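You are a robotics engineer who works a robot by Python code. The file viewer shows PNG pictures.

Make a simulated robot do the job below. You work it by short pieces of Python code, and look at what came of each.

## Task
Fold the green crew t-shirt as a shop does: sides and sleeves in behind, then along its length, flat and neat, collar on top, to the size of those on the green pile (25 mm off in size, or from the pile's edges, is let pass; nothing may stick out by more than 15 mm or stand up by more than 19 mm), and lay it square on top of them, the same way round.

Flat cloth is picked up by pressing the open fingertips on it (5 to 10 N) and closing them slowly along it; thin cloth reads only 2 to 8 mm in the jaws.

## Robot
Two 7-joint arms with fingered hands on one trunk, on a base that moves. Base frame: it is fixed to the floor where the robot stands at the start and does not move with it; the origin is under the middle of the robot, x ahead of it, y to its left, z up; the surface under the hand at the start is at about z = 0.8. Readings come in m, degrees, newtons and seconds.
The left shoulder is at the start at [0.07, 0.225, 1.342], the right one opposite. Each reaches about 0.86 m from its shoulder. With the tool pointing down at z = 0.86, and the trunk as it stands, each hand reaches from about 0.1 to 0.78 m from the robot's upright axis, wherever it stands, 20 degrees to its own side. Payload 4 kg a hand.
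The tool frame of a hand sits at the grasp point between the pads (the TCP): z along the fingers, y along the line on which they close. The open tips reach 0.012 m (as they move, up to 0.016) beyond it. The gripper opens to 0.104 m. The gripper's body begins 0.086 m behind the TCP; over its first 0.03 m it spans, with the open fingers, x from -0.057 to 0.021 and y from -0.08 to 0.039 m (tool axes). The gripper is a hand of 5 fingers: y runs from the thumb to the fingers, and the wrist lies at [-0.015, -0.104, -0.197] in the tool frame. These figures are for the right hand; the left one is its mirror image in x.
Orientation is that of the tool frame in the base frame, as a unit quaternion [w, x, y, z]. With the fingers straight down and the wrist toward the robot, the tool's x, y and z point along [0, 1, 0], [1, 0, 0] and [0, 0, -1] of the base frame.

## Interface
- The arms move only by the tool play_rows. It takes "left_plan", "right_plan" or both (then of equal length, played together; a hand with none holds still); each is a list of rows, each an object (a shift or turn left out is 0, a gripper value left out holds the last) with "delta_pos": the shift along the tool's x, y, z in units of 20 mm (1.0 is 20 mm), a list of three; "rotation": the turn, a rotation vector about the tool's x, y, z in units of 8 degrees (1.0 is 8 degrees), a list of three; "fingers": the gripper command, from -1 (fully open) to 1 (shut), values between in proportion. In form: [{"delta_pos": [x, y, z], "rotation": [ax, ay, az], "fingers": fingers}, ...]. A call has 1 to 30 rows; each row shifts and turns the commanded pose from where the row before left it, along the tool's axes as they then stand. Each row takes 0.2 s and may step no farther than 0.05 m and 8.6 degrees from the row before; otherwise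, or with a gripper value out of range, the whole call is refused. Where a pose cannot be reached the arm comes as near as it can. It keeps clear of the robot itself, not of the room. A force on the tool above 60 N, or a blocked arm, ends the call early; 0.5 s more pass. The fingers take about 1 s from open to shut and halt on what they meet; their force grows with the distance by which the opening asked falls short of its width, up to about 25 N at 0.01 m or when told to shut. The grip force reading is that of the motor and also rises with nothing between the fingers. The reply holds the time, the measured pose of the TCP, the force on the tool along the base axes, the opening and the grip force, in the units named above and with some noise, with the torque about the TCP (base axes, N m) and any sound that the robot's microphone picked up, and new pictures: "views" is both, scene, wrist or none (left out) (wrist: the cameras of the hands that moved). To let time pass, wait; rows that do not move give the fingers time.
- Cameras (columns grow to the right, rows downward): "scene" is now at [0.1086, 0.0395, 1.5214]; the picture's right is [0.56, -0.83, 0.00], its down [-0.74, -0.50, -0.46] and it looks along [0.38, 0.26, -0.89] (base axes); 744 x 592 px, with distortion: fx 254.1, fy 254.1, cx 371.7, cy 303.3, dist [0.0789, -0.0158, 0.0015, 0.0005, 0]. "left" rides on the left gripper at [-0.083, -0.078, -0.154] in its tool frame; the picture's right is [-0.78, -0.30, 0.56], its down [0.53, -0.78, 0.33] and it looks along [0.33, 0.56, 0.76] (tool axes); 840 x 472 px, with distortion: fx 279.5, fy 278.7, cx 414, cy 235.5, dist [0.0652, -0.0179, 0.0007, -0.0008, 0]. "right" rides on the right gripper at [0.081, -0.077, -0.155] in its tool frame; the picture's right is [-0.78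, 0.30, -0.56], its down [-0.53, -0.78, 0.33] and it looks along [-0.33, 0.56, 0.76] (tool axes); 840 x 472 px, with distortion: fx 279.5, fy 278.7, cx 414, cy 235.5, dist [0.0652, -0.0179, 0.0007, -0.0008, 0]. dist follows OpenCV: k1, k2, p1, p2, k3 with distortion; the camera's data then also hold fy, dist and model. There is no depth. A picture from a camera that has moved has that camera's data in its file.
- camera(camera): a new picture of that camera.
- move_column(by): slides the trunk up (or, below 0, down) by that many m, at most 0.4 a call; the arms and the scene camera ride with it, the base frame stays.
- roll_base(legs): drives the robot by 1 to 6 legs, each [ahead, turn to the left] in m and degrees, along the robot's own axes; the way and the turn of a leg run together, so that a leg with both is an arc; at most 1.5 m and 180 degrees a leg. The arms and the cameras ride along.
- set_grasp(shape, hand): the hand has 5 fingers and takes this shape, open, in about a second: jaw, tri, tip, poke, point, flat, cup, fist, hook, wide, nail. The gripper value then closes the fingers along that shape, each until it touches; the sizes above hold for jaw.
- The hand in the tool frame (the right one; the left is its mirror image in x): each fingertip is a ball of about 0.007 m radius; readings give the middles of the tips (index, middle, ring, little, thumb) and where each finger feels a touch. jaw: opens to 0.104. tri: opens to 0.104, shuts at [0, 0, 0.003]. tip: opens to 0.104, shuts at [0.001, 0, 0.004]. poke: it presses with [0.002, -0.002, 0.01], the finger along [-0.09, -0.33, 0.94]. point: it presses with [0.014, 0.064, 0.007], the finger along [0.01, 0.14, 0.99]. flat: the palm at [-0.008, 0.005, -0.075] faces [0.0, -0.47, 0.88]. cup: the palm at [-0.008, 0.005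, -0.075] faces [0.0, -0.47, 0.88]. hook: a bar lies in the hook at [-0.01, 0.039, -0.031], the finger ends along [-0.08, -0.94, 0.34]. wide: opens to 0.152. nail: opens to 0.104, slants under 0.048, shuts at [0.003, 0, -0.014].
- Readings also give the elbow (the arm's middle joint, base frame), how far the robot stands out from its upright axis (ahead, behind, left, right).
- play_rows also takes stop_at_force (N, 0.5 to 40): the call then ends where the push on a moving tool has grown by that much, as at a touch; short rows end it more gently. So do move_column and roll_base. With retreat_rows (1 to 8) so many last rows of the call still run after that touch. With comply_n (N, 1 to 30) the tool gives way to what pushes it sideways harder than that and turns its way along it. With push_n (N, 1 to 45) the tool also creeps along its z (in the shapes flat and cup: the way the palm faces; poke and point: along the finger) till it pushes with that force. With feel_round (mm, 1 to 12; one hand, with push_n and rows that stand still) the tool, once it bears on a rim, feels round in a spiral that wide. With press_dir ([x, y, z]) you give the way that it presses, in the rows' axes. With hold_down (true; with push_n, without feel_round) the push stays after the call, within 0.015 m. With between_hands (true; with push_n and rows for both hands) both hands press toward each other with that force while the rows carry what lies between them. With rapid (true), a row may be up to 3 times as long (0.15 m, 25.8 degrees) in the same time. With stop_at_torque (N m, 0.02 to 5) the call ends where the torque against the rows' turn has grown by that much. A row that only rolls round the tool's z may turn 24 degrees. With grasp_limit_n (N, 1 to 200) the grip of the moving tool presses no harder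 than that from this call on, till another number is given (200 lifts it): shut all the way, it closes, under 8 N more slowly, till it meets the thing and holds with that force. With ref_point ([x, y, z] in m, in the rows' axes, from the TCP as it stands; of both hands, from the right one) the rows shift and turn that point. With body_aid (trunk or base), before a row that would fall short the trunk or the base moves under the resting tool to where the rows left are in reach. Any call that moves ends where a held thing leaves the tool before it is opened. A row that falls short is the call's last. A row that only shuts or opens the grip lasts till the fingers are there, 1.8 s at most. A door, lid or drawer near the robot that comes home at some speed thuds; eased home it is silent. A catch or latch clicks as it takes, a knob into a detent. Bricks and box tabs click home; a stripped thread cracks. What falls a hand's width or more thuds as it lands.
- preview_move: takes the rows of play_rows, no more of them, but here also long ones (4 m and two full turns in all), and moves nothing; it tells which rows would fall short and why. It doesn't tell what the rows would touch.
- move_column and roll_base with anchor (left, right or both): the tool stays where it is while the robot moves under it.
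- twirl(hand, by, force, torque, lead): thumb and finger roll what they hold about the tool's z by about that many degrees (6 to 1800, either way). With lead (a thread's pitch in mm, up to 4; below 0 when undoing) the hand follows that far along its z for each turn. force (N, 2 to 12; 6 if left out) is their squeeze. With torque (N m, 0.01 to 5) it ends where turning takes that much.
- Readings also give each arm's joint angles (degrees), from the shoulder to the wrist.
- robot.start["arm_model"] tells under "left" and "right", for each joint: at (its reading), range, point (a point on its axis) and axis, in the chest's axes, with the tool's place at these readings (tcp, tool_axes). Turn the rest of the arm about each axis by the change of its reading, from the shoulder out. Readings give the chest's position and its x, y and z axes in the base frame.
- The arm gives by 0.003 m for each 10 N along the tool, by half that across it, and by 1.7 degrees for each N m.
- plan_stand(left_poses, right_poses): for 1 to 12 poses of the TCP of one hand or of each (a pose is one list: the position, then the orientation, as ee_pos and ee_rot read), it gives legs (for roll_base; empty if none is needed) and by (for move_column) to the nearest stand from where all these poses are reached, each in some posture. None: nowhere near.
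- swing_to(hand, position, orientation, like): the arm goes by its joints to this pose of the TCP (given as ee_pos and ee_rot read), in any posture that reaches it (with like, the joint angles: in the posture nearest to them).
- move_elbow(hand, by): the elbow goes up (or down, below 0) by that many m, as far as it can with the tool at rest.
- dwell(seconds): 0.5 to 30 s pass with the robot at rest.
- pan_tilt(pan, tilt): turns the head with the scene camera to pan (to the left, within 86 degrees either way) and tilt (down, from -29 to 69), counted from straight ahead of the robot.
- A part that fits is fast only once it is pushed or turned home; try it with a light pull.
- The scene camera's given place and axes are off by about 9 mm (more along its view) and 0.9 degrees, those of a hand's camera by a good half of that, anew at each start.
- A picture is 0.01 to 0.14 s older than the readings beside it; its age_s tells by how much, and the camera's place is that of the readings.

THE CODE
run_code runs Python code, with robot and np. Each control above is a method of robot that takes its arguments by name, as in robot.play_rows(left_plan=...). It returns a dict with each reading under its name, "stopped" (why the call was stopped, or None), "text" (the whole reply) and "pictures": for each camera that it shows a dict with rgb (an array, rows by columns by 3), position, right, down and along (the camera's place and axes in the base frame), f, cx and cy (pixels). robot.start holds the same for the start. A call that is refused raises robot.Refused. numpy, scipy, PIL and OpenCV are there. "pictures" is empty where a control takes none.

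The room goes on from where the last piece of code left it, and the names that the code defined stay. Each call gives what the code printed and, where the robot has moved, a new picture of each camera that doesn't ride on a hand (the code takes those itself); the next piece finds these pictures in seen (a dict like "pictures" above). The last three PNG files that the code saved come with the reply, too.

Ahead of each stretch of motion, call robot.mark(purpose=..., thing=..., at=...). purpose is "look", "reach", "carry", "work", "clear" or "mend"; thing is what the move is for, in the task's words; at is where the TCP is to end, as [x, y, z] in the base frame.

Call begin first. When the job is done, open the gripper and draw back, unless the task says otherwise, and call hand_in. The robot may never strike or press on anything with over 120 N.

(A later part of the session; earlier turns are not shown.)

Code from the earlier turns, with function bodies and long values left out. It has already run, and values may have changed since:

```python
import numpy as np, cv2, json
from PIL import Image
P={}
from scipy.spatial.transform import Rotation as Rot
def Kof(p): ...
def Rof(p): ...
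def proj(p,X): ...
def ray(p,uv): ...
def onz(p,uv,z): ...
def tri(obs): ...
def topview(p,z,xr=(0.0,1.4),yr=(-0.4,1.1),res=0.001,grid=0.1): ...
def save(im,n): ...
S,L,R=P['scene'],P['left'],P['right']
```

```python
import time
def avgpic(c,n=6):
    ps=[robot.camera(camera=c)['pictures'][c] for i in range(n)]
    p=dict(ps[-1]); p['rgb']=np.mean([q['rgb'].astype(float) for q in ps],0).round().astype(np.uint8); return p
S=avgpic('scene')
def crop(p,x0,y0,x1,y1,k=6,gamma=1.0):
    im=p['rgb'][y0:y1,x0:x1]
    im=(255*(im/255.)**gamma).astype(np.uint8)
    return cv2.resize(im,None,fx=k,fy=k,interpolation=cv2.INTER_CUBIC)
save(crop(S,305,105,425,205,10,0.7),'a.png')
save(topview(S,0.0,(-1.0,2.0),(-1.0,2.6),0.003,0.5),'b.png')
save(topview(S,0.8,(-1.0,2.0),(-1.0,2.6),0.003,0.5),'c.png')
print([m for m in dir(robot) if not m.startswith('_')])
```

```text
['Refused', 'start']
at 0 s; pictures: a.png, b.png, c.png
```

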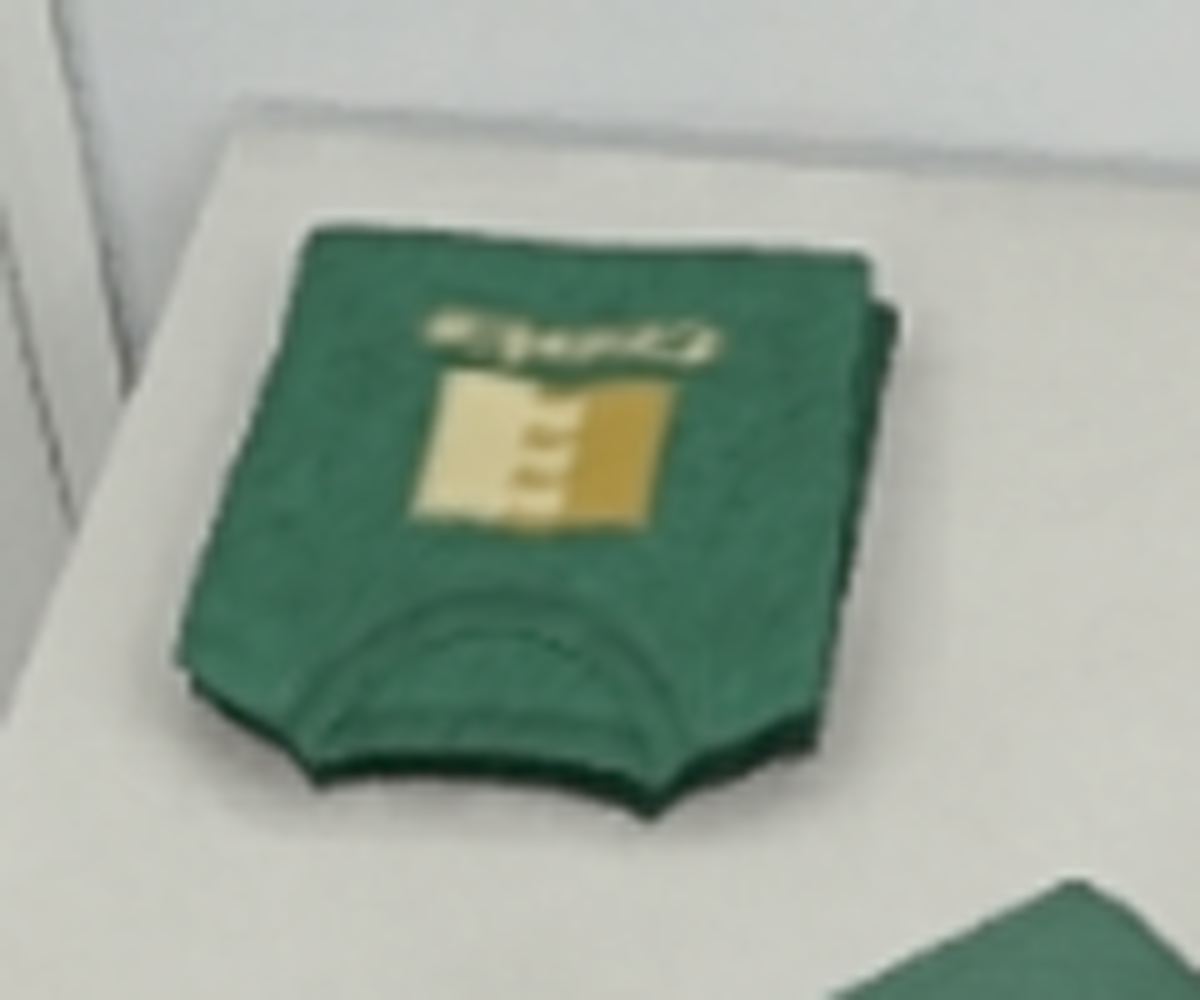

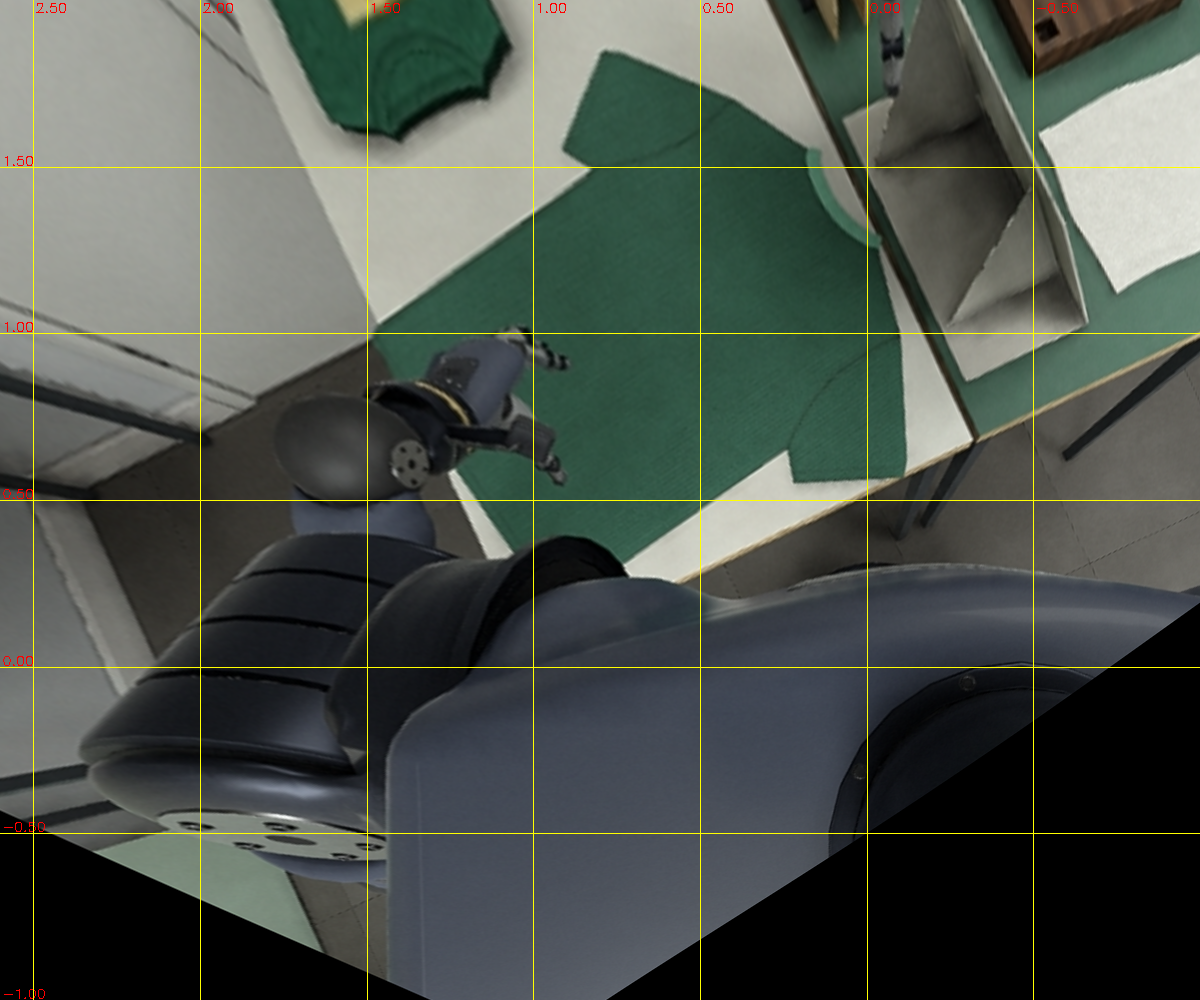

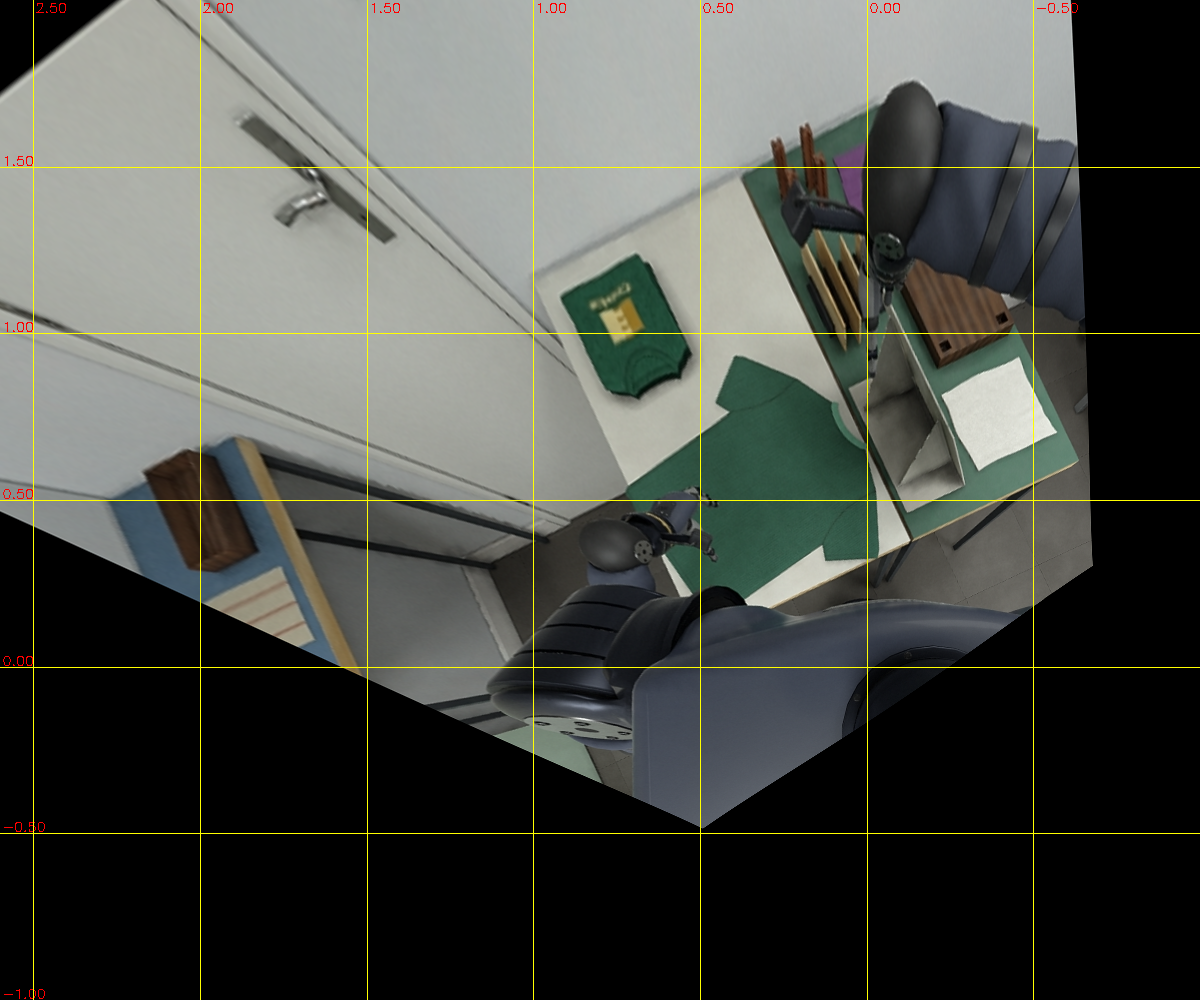

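```python
AM=robot.start['arm_model']
def rotm(ax,deg): return Rot.from_rotvec(np.array(ax)/np.linalg.norm(ax)*np.radians(deg)).as_matrix()
def fk(h,q,full=False):
    m=AM[h]; Rm=np.eye(3); t=np.zeros(3); pts=[];axs=[]
    for i in range(7):
        p=np.array(m['point'][i]); a=np.array(m['axis'][i])
        pts.append(Rm@p+t); axs.append(Rm@a)
        Ri=rotm(a,q[i]-m['at'][i]); t=t+Rm@(p-Ri@p); Rm=Rm@Ri
    pos=Rm@np.array(m['tcp'])+t; Rt=Rm@np.array(m['tool_axes']).T
    return (pos,Rt,np.array(pts),np.array(axs)) if full else (pos,Rt)
for h in AM:
    pos,Rt,pts,axs=fk(h,AM[h]['at'],True)
    print(h,np.round(np.linalg.norm(np.diff(pts,axis=0),axis=1),3),np.linalg.norm(pts[5]-pts[1]), Rt.T@(pts[5]-pos))
    q=list(AM[h]['at']); 
    for e in (2,10,20,30,45,60):
        q[3]=e; pts=fk(h,q,True)[2]; print(e,round(np.linalg.norm(pts[5]-pts[1]),3),end='; ')
    print()
def ik(h,pos,Rt,q0,iters=100,margin=3):
    lo,hi=np.array(AM[h]['range']).T; lo=lo+margin; hi=hi-margin
    q=np.clip(np.array(q0,float),lo,hi)
    for it in range(iters):
        p,Rc,pts,axs=fk(h,q,True)
        e=np.r_[pos-p,0.2*Rot.from_matrix(Rt@Rc.T).as_rotvec()]
        if np.linalg.norm(e)<2e-4: break
        J=np.vstack([np.cross(axs,p-pts).T,0.2*axs.T])
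        free=np.ones(7,bool)
        for k in range(3):
            Jf=J*free; dq=np.degrees(Jf.T@np.linalg.solve(Jf@Jf.T+1e-4*np.eye(6),e))
            bad=((q<=lo+1e-6)&(dq<0))|((q>=hi-1e-6)&(dq>0))
            if not bad.any(): break
            free&=~bad
        dq*=min(1,15/max(1e-9,abs(dq).max())); q=np.clip(q+dq,lo,hi)
    return q,np.linalg.norm(e)
L=avgpic('left');R=avgpic('right')
save(crop(L,600,200,840,472,4,0.6),'a.png')
save(crop(S,220,190,340,330,8,0.7),'b.png')
save(crop(L,230,280,450,472,5,0.7),'c.png')
print(robot.preview_move(left_plan=[{'delta_pos':[0,0,5]}])['text'])
```

```text
left [0.07  0.099 0.232 0.101 0.211 0.055] 0.2401417914483025 [ 0.0150026  -0.10443922 -0.19729274]
2 0.641; 10 0.641; 20 0.637; 30 0.628; 45 0.607; 60 0.574; 
right [0.07  0.099 0.232 0.101 0.211 0.055] 0.48317965602868673 [-0.01496152 -0.10449404 -0.19719851]
2 0.641; 10 0.641; 20 0.637; 30 0.629; 45 0.607; 60 0.574; 
every row is in reach
left fingertips at the last pose, as now bent (base frame): [[0.376, 0.345, 0.911], [0.377, 0.362, 0.91], [0.378, 0.379, 0.914], [0.375, 0.394, 0.933], [0.259, 0.351, 0.912]]
at 0 s; pictures: scene, a.png, b.png, c.png
```

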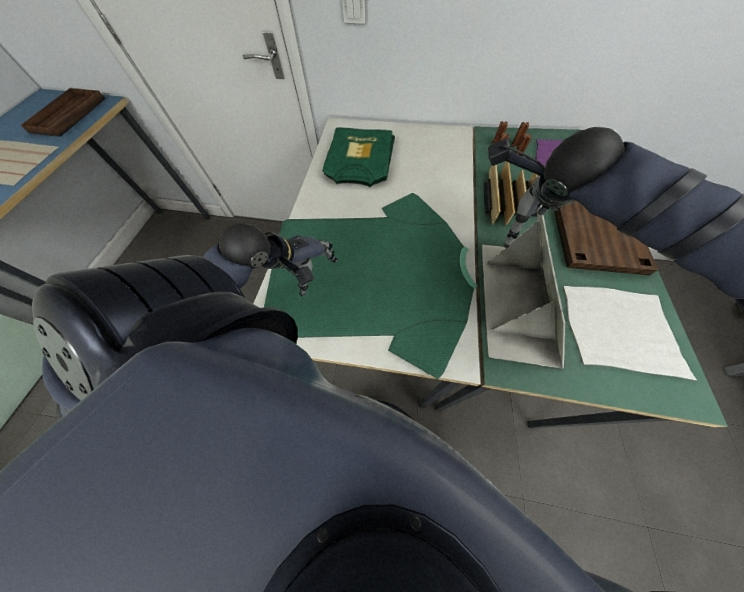

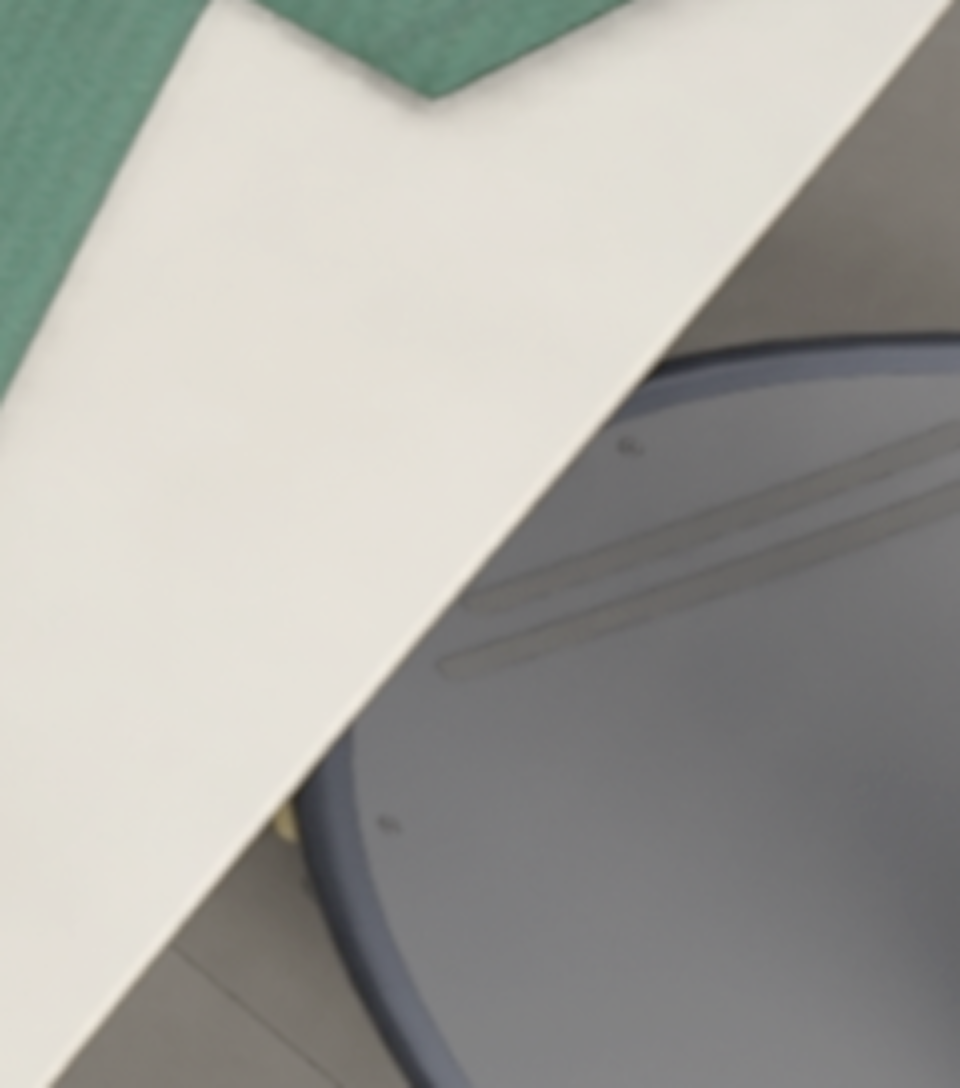

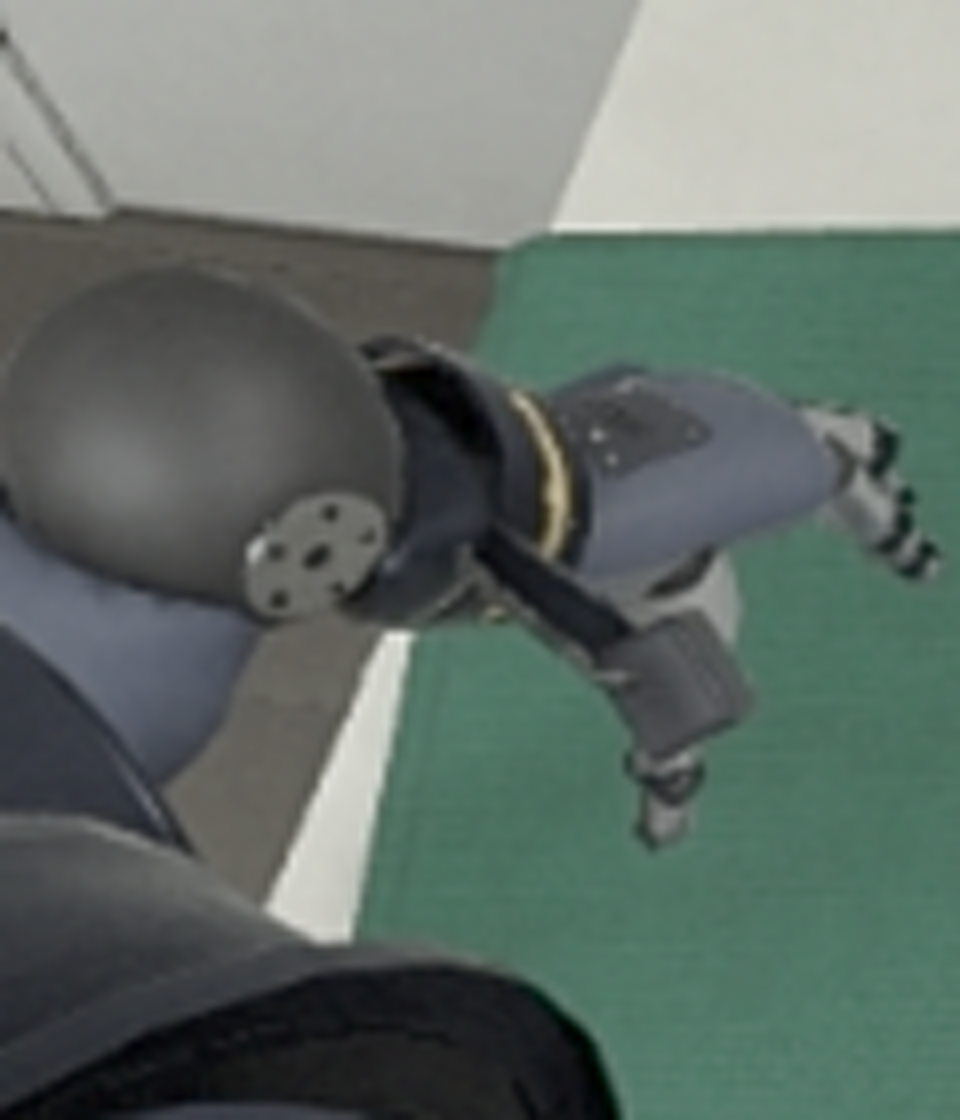

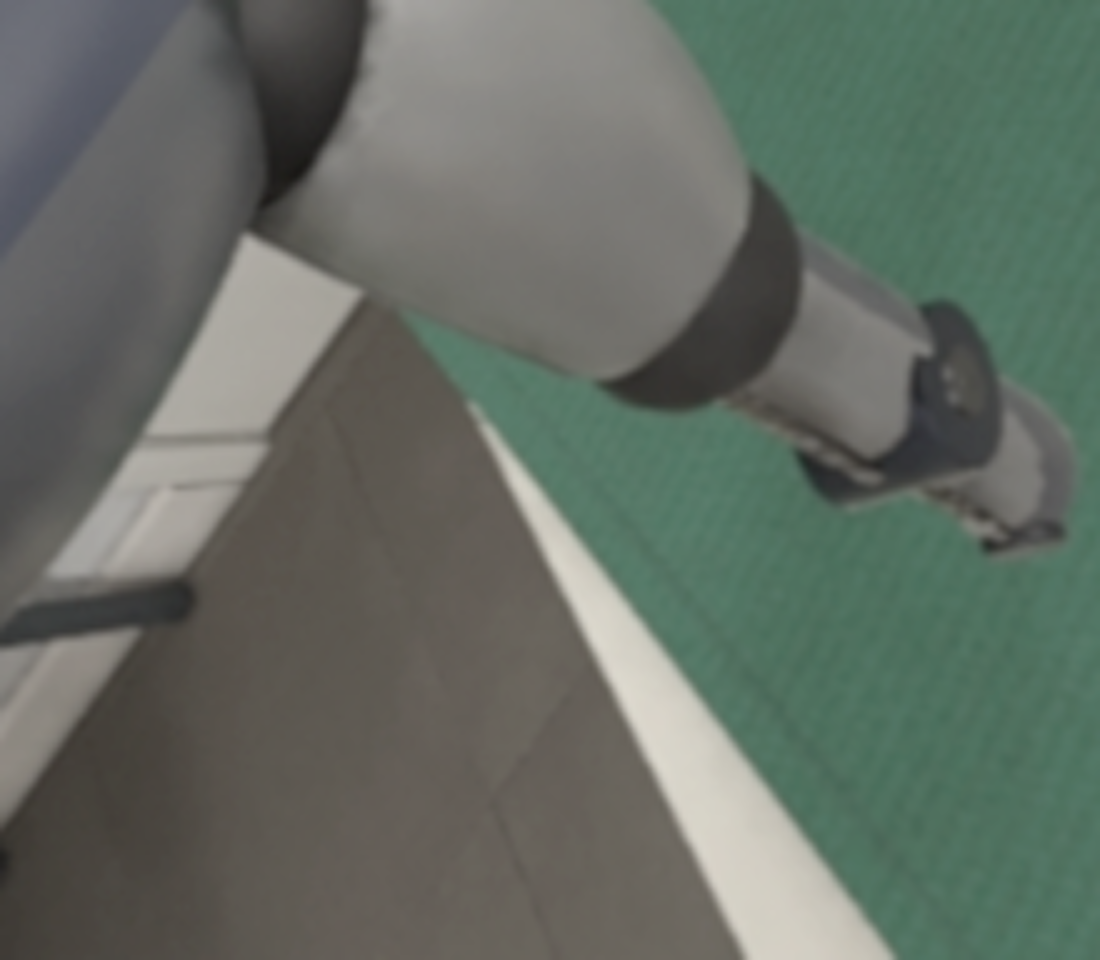

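```python
ST=dict(robot.start)
def upd(r):
    for k,v in r.items():
        if k not in('pictures',): ST[k]=v
    return r
def q2R(q): return Rot.from_quat([q[1],q[2],q[3],q[0]]).as_matrix()
def R2q(Rm): x,y,z,w=Rot.from_matrix(Rm).as_quat(); return [w,x,y,z]
def pose(h): return np.array(ST[h+'_ee_pos']),q2R(ST[h+'_ee_rot'])
def Rtool(yaw,tilt=0,roll=0):
    # yaw: heading of tool y; tilt>0: fingers point forward (toward tool y); roll>0: fingers point to the left of the heading
    R0=np.array([[0,1,0],[1,0,0],[0,0,-1.]]).T
    return rotm([0,0,1],yaw)@rotm([1,0,0],roll)@rotm([0,1,0],-tilt)@R0
def rows_from(p0,R0,poses,fingers=None):
    rows=[];p=np.array(p0);Rm=R0
    for i,(p1,R1) in enumerate(poses):
        d=Rm.T@(np.array(p1)-p)/0.02; rv=np.degrees(Rot.from_matrix(Rm.T@R1).as_rotvec())/8
        row={'delta_pos':[float(x) for x in d],'rotation':[float(x) for x in rv]}
        if fingers is not None and fingers[i] is not None: row['fingers']=float(fingers[i])
        rows.append(row);p=np.array(p1);Rm=R1
    return rows
p0,R0=pose('left')
for z in (0.82,):
  for x in (0.2,0.15,0.1,0.05,0.0,-0.05):
    rows=rows_from(p0,R0,[([0.3,0.2,z],Rtool(-60)),([x,0.2,z],Rtool(-90)),([x,0.0,z],Rtool(-90))])
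    print(x,z,robot.preview_move(left_plan=rows)['text'][:400]);print()
```

```text
0.2 0.82 every row is in reach
left fingertips at the last pose, as now bent (base frame): [[0.194, -0.058, 0.817], [0.211, -0.059, 0.816], [0.228, -0.06, 0.82], [0.243, -0.057, 0.839], [0.2, 0.059, 0.818]]

0.15 0.82 every row is in reach
left fingertips at the last pose, as now bent (base frame): [[0.144, -0.058, 0.817], [0.161, -0.059, 0.816], [0.178, -0.06, 0.82], [0.193, -0.057, 0.839], [0.15, 0.059, 0.818]]

0.1 0.82 every row is in reach
left fingertips at the last pose, as now bent (base frame): [[0.094, -0.058, 0.817], [0.111, -0.059, 0.816], [0.128, -0.06, 0.82], [0.143, -0.057, 0.839], [0.1, 0.059, 0.818]]

0.05 0.82 every row is in reach
left fingertips at the last pose, as now bent (base frame): [[0.044, -0.058, 0.817], [0.061, -0.059, 0.816], [0.078, -0.06, 0.82], [0.093, -0.057, 0.839], [0.05, 0.059, 0.818]]

0.0 0.82 every row is in reach
left fingertips at the last pose, as now bent (base frame): [[-0.006, -0.058, 0.817], [0.011, -0.059, 0.816], [0.028, -0.06, 0.82], [0.043, -0.057, 0.839], [0.0, 0.059, 0.818]]

-0.05 0.82 left hand would fall short: row 3 (row 3: the arm would meet the robot's body; short by 0.15 m and 0.0 degrees; no clear posture reaches the last pose from here; it does with the base -0.1 m ahead and 0.0 to the left; with body_aid the robot looks for a place from which the rows are in reach)
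left fingertips at the last pose, as now bent (base frame): [[-0.056, -0.058, 0.817], [-0.039, -0.059, 0.8
at 0 s; pictures: scene
```

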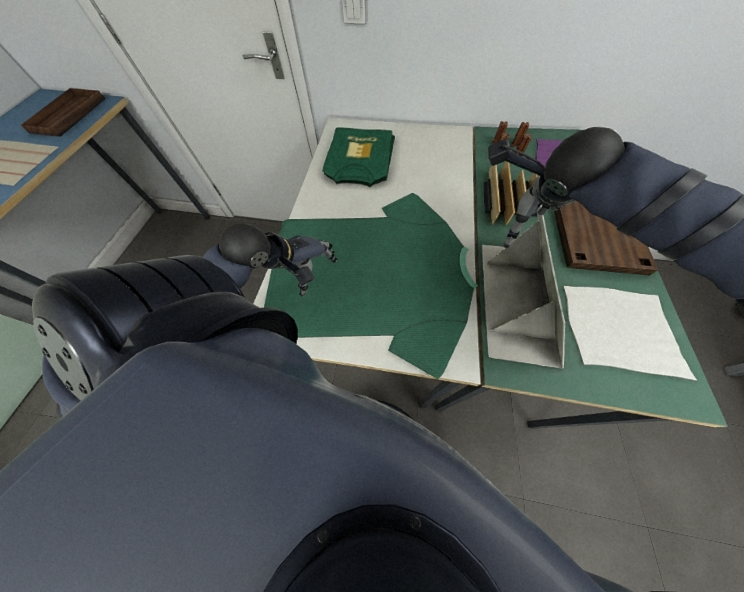

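```python
VIEWS={'S0':S,'L0':L,'R0':R}
def brief(r=None):
    r=r or ST
    print('t',r.get('time_s'),'stopped',r.get('stopped'),'base',r.get('robot x, y, heading'),'chest',r.get('chest position'))
    for h in('left','right'):
        if h+'_ee_pos' in r: print(h,np.round(r[h+'_ee_pos'],4),'F',r.get(h+'_wrist_force'),'gap',r.get(h+'_finger_gap'),'grip',r.get(h+'_gripper_force'),'q',r.get(h+'_joint angles'))
robot.mark(purpose='reach',thing='green crew t-shirt, near side',at=[0.25,0.43,1.01])
r=upd(robot.roll_base(legs=[[0,42],[0.07,0]]))
print(r['text'])
VIEWS['S1']=avgpic('scene');VIEWS['L1']=avgpic('left');VIEWS['R1']=avgpic('right')
def big(p,k=2,g=0.8): return crop(p,0,0,p['rgb'].shape[1],p['rgb'].shape[0],k,g)
save(big(VIEWS['S1']),'a.png');save(big(VIEWS['L1']),'b.png');save(big(VIEWS['R1']),'c.png')
```

```text
time_s: 3.6
left_ee_pos: [0.0578, 0.5225, 1.0144]
left_ee_rot: [0.001, 0.408, 0.913, 0.0]
left_wrist_force: [2.0, 0.8, -1.1]
left_ft_torque: [-0.01, 0.27, -0.07]
left_finger_gap: 0.1037
left_gripper_force: 0.1
left_shape: jaw
left_fingertips: [[-0.0061, 0.0575, 0.0028], [0.0107, 0.0587, 0.0048], [0.0284, 0.0594, -0.0001], [0.0427, 0.0567, -0.0192], [0.0007, -0.0594, 0.0019]]
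left_joint angles: [-36.2, 32.8, 29.1, 143.3, 38.6, -74.9, 11.4]
left_elbow: [-0.278, 0.304, 1.113]
right_ee_pos: [0.5019, 0.4567, 1.1224]
right_ee_rot: [0.0, 0.408, 0.913, -0.001]
right_wrist_force: [0.2, 1.3, -0.1]
right_ft_torque: [-0.1, -0.01, -0.11]
right_finger_gap: 0.1037
right_gripper_force: 0.0
right_shape: jaw
right_fingertips: [[0.0058, 0.0586, 0.0032], [-0.0111, 0.0593, 0.0037], [-0.0276, 0.0588, 0.0009], [-0.0429, 0.0567, -0.0191], [-0.0001, -0.0586, 0.0023]]
right_joint angles: [83.6, 16.4, -85.6, 89.5, 48.4, -81.8, 74.5]
right_elbow: [0.544, 0.086, 1.308]
trunk travel left (down, up): [-0.837, 0.103]
robot x, y, heading: [0.0555, 0.0446, 41.8]
stands out: [0.68, 0.27, 0.49, 0.36]
chest position: [0.0541, 0.0483, 1.3424]
chest axes: [[0.7455, 0.6666, 0.0], [-0.6666, 0.7455, 0.0], [0.0001, 0.0, 1.0]]
head pan, tilt: [33.9, 62.5]
at 4 s; pictures: scene, a.png, b.png, c.png
```

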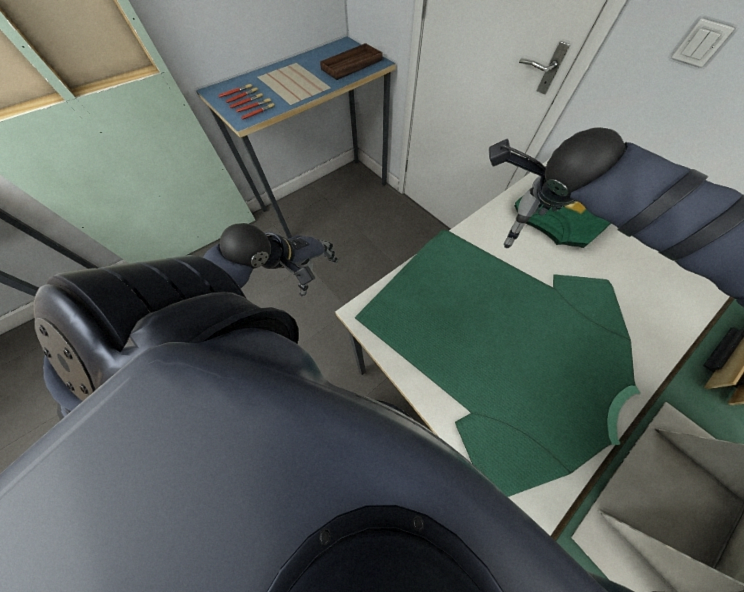

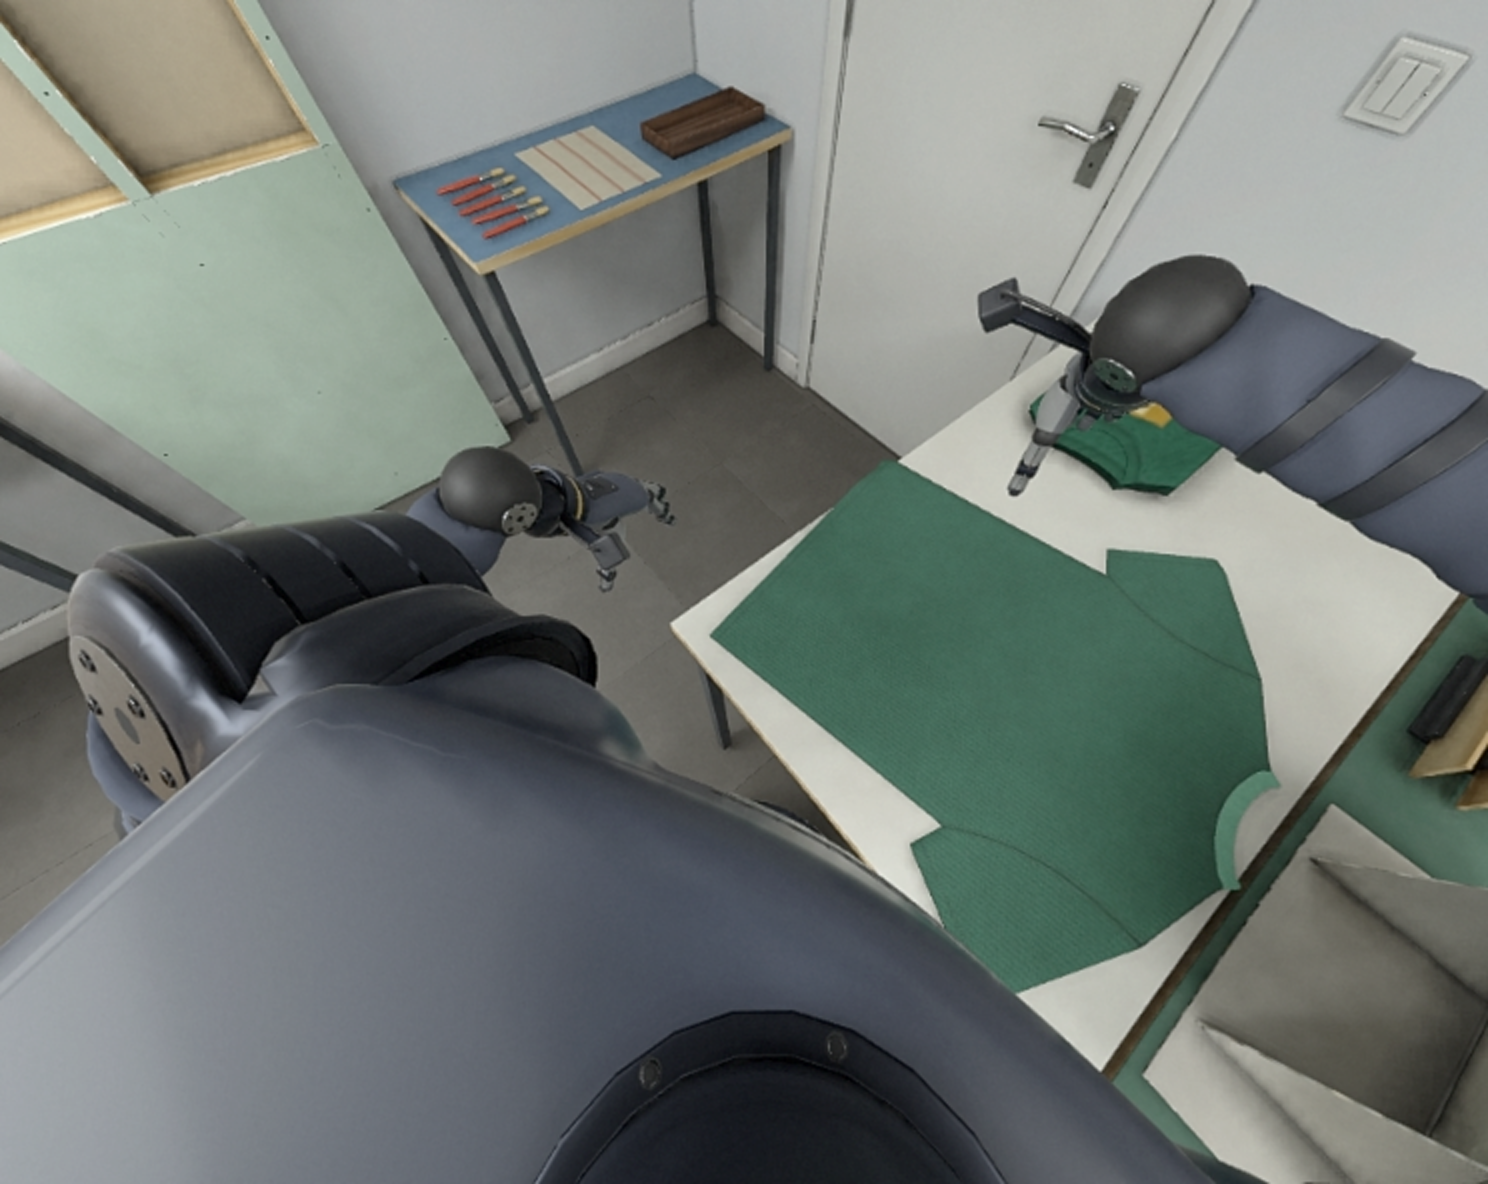

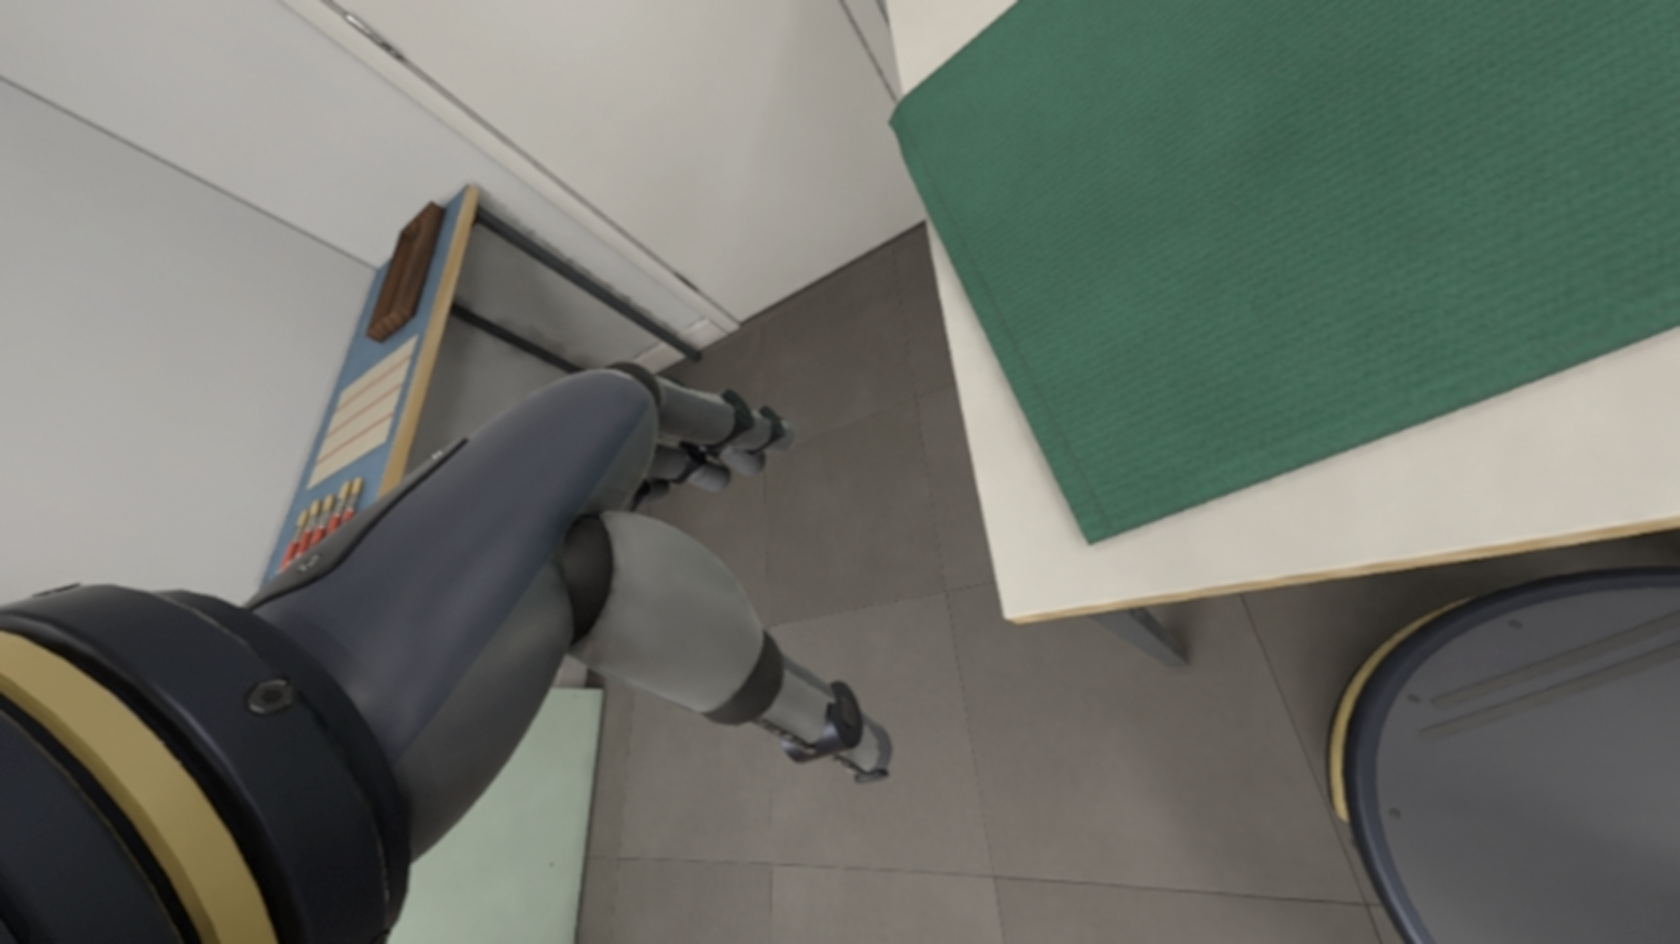

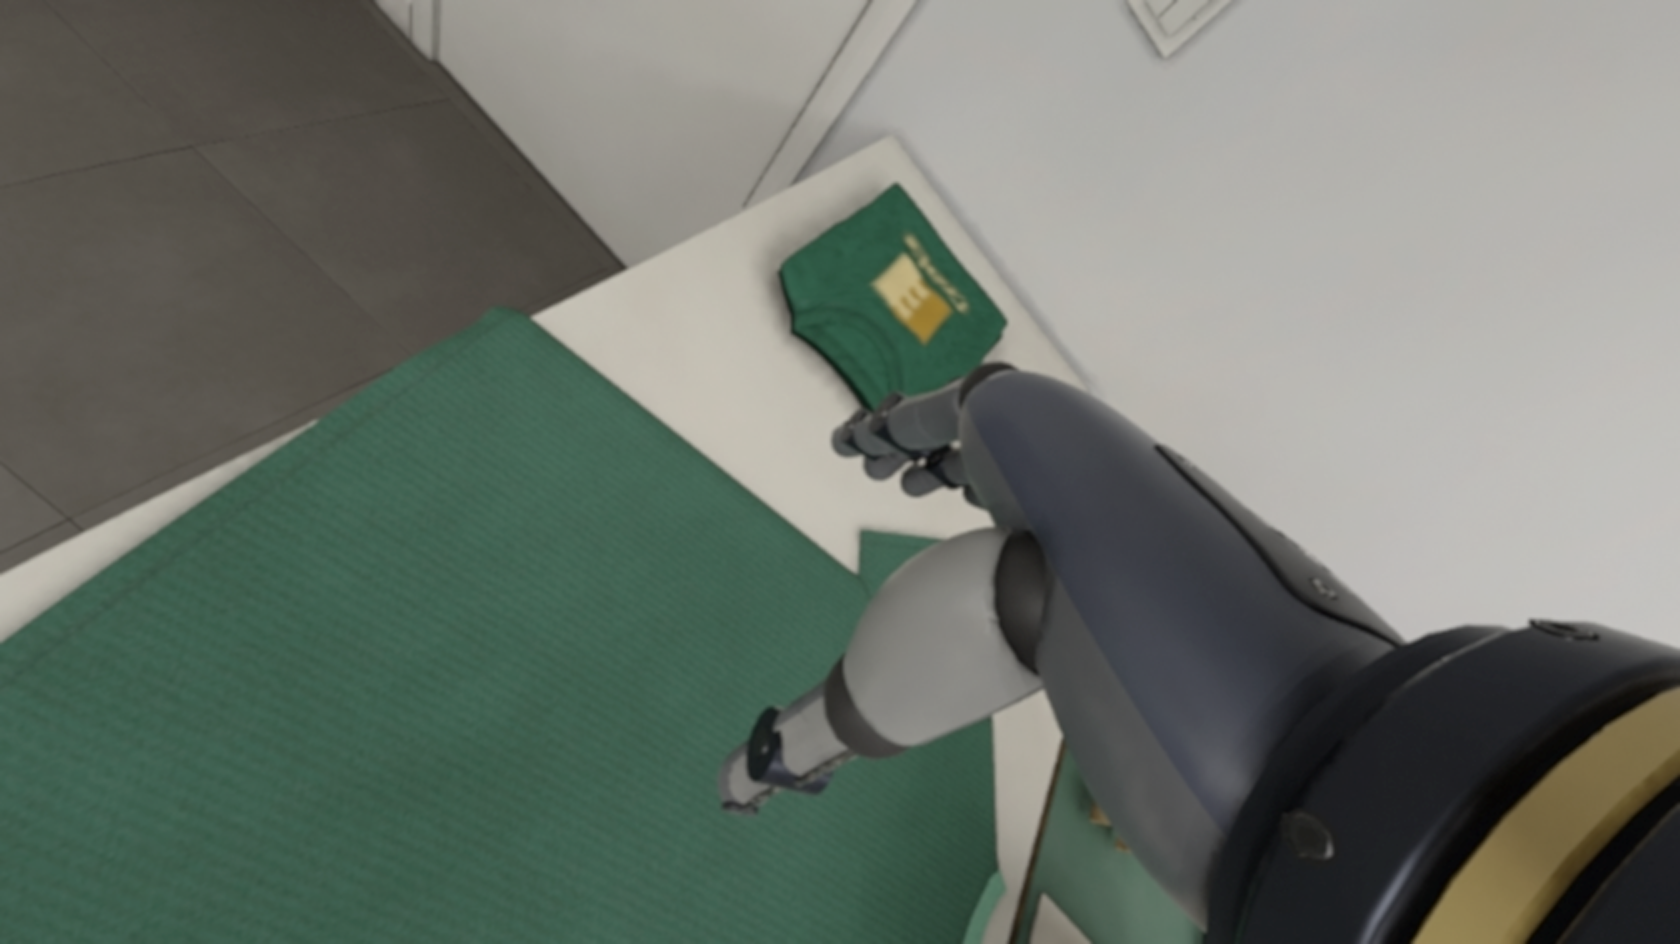

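```python
from scipy.optimize import least_squares
OBS={'S0':dict(far_tip=(826,386),far_low=(764,417),far_pit=(774,433),near_pit=(785,671),near_low=(777,700),near_sh=(935,640),far_sh=(893,445),near_tip=(879,756),tNR=(963,768),tFL=(659,233),
 pFL=(672,256),pFR=(783.6,261.6),pSL=(645.6,342),pSR=(773.6,351),pCL=(673.6,363),pCR=(741,368),cross=(578,439),xdoor=(467,433),xleg=(415,436),xblue=(254,195),xhandle=(487,113),col_f=(938,497),col_n=(953,572)),
'S1':dict(far_tip=(1219,560),far_low=(1108,549),far_pit=(1106,575),near_pit=(941,826),near_low=(911,845),near_sh=(1143,944),far_sh=(1260,680),near_hem=(711,635),tNL=(671,625),cross=(899,461),xblue=(792,129),xdoor=(806,388),xleg=(769,370),xhandle=(1039,121),col_f=(1280,785),col_n=(1240,888),xlegNL=(727,747)),
'L0':dict(far_tip=(731,191),far_low=(719,292),far_pit=(750,285),near_pit=(1312,391),near_low=(1416,449),near_sh=(1410,32),far_sh=(866,107),tFL=(456,358),pFL=(477,346),pFR=(562,209),pSR=(641,246),pCR=(637,289),xhandle=(189,476),col_f=(1010,30)),
'R0':dict(far_tip=(350,67),far_low=(77,78),far_pit=(116,149),near_sh=(558,801),far_sh=(524,272),col_f=(613,416),col_n=(634,592)),
'L1':dict(near_hem=(1090,544),tNL=(1007,618),cross=(904,96),xfarhem=(890,123),xdoor=(739,326),xleg=(699,357),xblue=(470,184),xlegNL=(1186,662)),
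'R1':dict(far_low=(861,530),far_pit=(859,575),cross=(531,317),xfarhem=(494,307),tFL=(890,136),pFL=(897,184),pFR=(1007,321),pSL=(780,268),pCL=(796,316),xdoor=(436,62))}
CAL={'S':np.zeros(6),'L':np.zeros(6),'R':np.zeros(6)}
def corr(p,c):
    q=dict(p);M=Rof(p); q['position']=p['position']+M.T@c[:3]
    M2=Rot.from_rotvec(c[3:]).as_matrix().T@M
    q['right'],q['down'],q['along']=M2; return q
def run_ba(ztab=None):
    names=sorted({n for v in OBS.values() for n in v})
    X0=[]
    for n in names:
        o=[(VIEWS[v],np.array(OBS[v][n])/2-0.25) for v in OBS if n in OBS[v]]
        X0.append(tri(o)[0] if (len(o)>1 and n[0] in 'xp') else onz(o[0][0],o[0][1],0.8)[0])
    def f(x,ret=False):
        cal=dict(zip('SLR',x[:18].reshape(3,6))); zt,zp=x[18:20]; X=dict(zip(names,x[20:].reshape(-1,3)))
        res=[];det={}
        for v in OBS:
            p=corr(VIEWS[v],cal[v[0]]); ns=list(OBS[v])
            e=proj(p,[X[n] for n in ns])-(np.array([OBS[v][n] for n in ns])/2-0.25)
            det[v]={n:np.round(k,1).tolist() for n,k in zip(ns,e) if abs(k).max()>1.2}
            res+=list((e/np.array([[1.5 if n[0]=='x' else 0.7] for n in ns])).ravel())
        for k in 'SLR':
            s=1 if k=='S' else 0.55
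            res+=list(cal[k][:3]/(0.006*s))+list(cal[k][3:]/(np.radians(0.6)*s))
        for n in names:
            if n[0]=='p': res.append((X[n][2]-zp)/0.003)
            elif n[0]=='t': res.append((X[n][2]-zt)/0.0005)
            elif n[0]!='x': res.append((X[n][2]-zt-0.002)/0.001)
        res.append((zt-0.8)/0.02 if ztab is None else (zt-ztab)/0.001)
        return (cal,zt,zp,X,det) if ret else np.array(res)
    s=least_squares(f,np.r_[np.zeros(18),0.8,0.84,np.ravel(X0)],loss='soft_l1',x_scale=0.01)
    return f(s.x,True)
cal,zt,zp,X,det=run_ba()
CAL.update(cal)
for k in cal: print(k,np.round(cal[k][:3]*1000,1),np.round(np.degrees(cal[k][3:]),2))
print(zt,zp);print(det)
for n in X: print(n,np.round(X[n],4))
```

```text
S [  3.    2.4 -22.4] [ 0.46 -1.08  0.47]
L [ 8.1  2.3 -5.2] [-0.28  0.06 -0.05]
R [ 0.6 -0.8  2.9] [ 0.08 -0.19  0.14]
0.8025664202407695 0.8352402791256767
{'S0': {'near_pit': [1.5, 0.0], 'near_sh': [-0.9, 2.4], 'pCL': [-3.2, -2.9], 'pCR': [2.0, -0.3], 'xblue': [-1.5, -0.0], 'col_n': [1.2, -0.3]}, 'S1': {}, 'L0': {'far_sh': [1.8, -1.8]}, 'R0': {}, 'L1': {}, 'R1': {'tFL': [1.7, 0.2]}}
col_f [0.7925 0.095  0.8045]
col_n [0.6646 0.0051 0.8045]
cross [0.5459 0.7469 0.805 ]
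far_low [0.7971 0.4706 0.8049]
far_pit [0.7693 0.4269 0.8042]
far_sh [0.8685 0.2226 0.804 ]
far_tip [0.9421 0.4093 0.8047]
near_hem [0.1252 0.4822 0.8046]
near_low [0.3129 0.1322 0.8044]
near_pit [0.3603 0.1428 0.8047]
near_sh [ 0.5215 -0.0203  0.8048]
near_tip [ 0.324  -0.0279  0.8046]
pCL [0.8046 0.7172 0.8337]
pCR [0.8631 0.5604 0.8374]
pFL [1.0934 0.9226 0.8342]
pFR [1.214  0.686  0.8353]
pSL [0.8106 0.7792 0.8356]
pSR [0.9394 0.5409 0.8355]
tFL [1.1949 1.0517 0.8026]
tNL [0.0684 0.5198 0.8026]
tNR [ 0.3746 -0.1284  0.8026]
xblue [0.7203 2.0339 0.8052]
xdoor [8.0980e-01 1.9204e+00 5.0000e-04]
xfarhem [0.5204 0.7578 0.803 ]
xhandle [1.0312 1.3528 1.0141]
xleg [0.6505 1.9793 0.0747]
xlegNL [0.1136 0.4845 0.0376]
at 4 s; pictures: none, as the robot has not moved
```

```python
from scipy.spatial.transform import Slerp
from scipy.interpolate import CubicSpline, PchipInterpolator
TH=34.75; O=np.array([0.5648,0.2849]); EA=np.array([np.cos(np.radians(TH)),np.sin(np.radians(TH))]); EB=np.array([EA[1],-EA[0]])
ZT=0.8025
def W(a,b,h=0.0): return np.r_[O+a*EA+b*EB,ZT+h]
def AB(p): p=np.asarray(p); d=p[...,:2]-O; return np.stack([d@EA,d@EB,p[...,2]-ZT],-1)
def g2f(g): return float(np.clip(1-2*g/0.104,-1,1))
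def smooth_path(way,n,ease=True):
    # way: list of (pos,R); n poses along a smooth curve through them
    Pp=np.array([w[0] for w in way]); Rr=Rot.from_matrix([w[1] for w in way])
    d=np.linalg.norm(np.diff(Pp,axis=0),axis=1); ang=np.array([(Rr[i].inv()*Rr[i+1]).magnitude() for i in range(len(way)-1)])
    s=np.r_[0,np.cumsum(np.maximum(d,ang*0.3)+1e-6)]; s/=s[-1]
    t=np.arange(1,n+1)/n
    if ease: t=0.55*t+0.45*(1-np.cos(np.pi*t))/2
    t=np.clip(t,0,1)
    pos=PchipInterpolator(s,Pp)(t); rr=Slerp(s,Rr)(t).as_matrix()
    return list(zip(pos,rr))
def mk(h,poses,fing=None,start=None):
    p0,R0=start or pose(h)
    if fing is not None and np.isscalar(fing): fing=[fing]*len(poses)
    return rows_from(p0,R0,poses,fing)
def mx(rows): return round(max(np.linalg.norm(r['delta_pos']) for r in rows)*0.02,3),round(max(np.linalg.norm(r['rotation']) for r in rows)*8,1)
def prev(**k):
    print({n:mx(v) for n,v in k.items()},robot.preview_move(**k)['text'][:700])
def cp(c,n=3): return corr(avgpic(c,n),CAL[c[0].upper()])
def abview(p,h=0.003,ar=(-0.45,0.45),br=(-0.5,0.4),res=0.0008,grid=0.05,g=0.75):
    As=np.arange(ar[1],ar[0],-res); Bs=np.arange(br[0],br[1],res); B,A=np.meshgrid(Bs,As)
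    Pw=np.c_[O+A.reshape(-1,1)*EA+B.reshape(-1,1)*EB,np.full(A.size,ZT+h)]
    uv=proj(p,Pw).astype(np.float32)
    im=cv2.remap((255*(p['rgb']/255.)**g).astype(np.uint8),uv[:,0].reshape(A.shape),uv[:,1].reshape(A.shape),cv2.INTER_CUBIC)
    ov=im.copy()
    for x in np.arange(np.ceil(ar[0]/grid)*grid,ar[1],grid):
        r=int(round((ar[1]-x)/res)); cv2.line(ov,(0,r),(im.shape[1],r),(255,255,0),1); cv2.putText(im,'%.2f'%x,(2,r-2),0,0.45,(255,0,0),1);cv2.putText(ov,'%.2f'%x,(2,r-2),0,0.45,(255,0,0),1)
    for y in np.arange(np.ceil(br[0]/grid)*grid,br[1],grid):
        c=int(round((y-br[0])/res)); cv2.line(ov,(c,0),(c,im.shape[0]),(255,255,0),1); cv2.putText(im,'%.2f'%y,(c+2,12),0,0.45,(255,0,0),1);cv2.putText(ov,'%.2f'%y,(c+2,12),0,0.45,(255,0,0),1)
    return cv2.addWeighted(im,0.7,ov,0.3,0)
gL=W(-0.211,-0.373,0.0); yL=TH
gR=np.array([0.3564,0.0546,ZT]); yR=4.0
up=lambda h:np.array([0,0,h])
n=16
pl=smooth_path([pose('left'),(gL+up(0.05),Rtool(yL))],n)
pr=smooth_path([pose('right'),(gR+[0.04,0.06,0.14],Rtool(14)),(gR+up(0.05),Rtool(yR))],n)
f=list(np.linspace(-1,g2f(0.05),n))
lp,rp=mk('left',pl,f),mk('right',pr,f)
prev(left_plan=lp,right_plan=rp)
save(abview(corr(VIEWS['S1'],CAL['S'])),'a.png')
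```

```text
{'left_plan': (np.float64(0.016), np.float64(0.6)), 'right_plan': (np.float64(0.04), np.float64(2.8))} every row is in reach
left fingertips at the last pose, as now bent (base frame): [[0.23, 0.499, 0.849], [0.221, 0.514, 0.849], [0.212, 0.528, 0.853], [0.201, 0.539, 0.872], [0.13, 0.437, 0.851]]
right fingertips at the last pose, as now bent (base frame): [[0.413, 0.065, 0.849], [0.415, 0.048, 0.848], [0.416, 0.031, 0.852], [0.415, 0.016, 0.871], [0.297, 0.051, 0.85]]
at 4 s; pictures: scene, a.png
```

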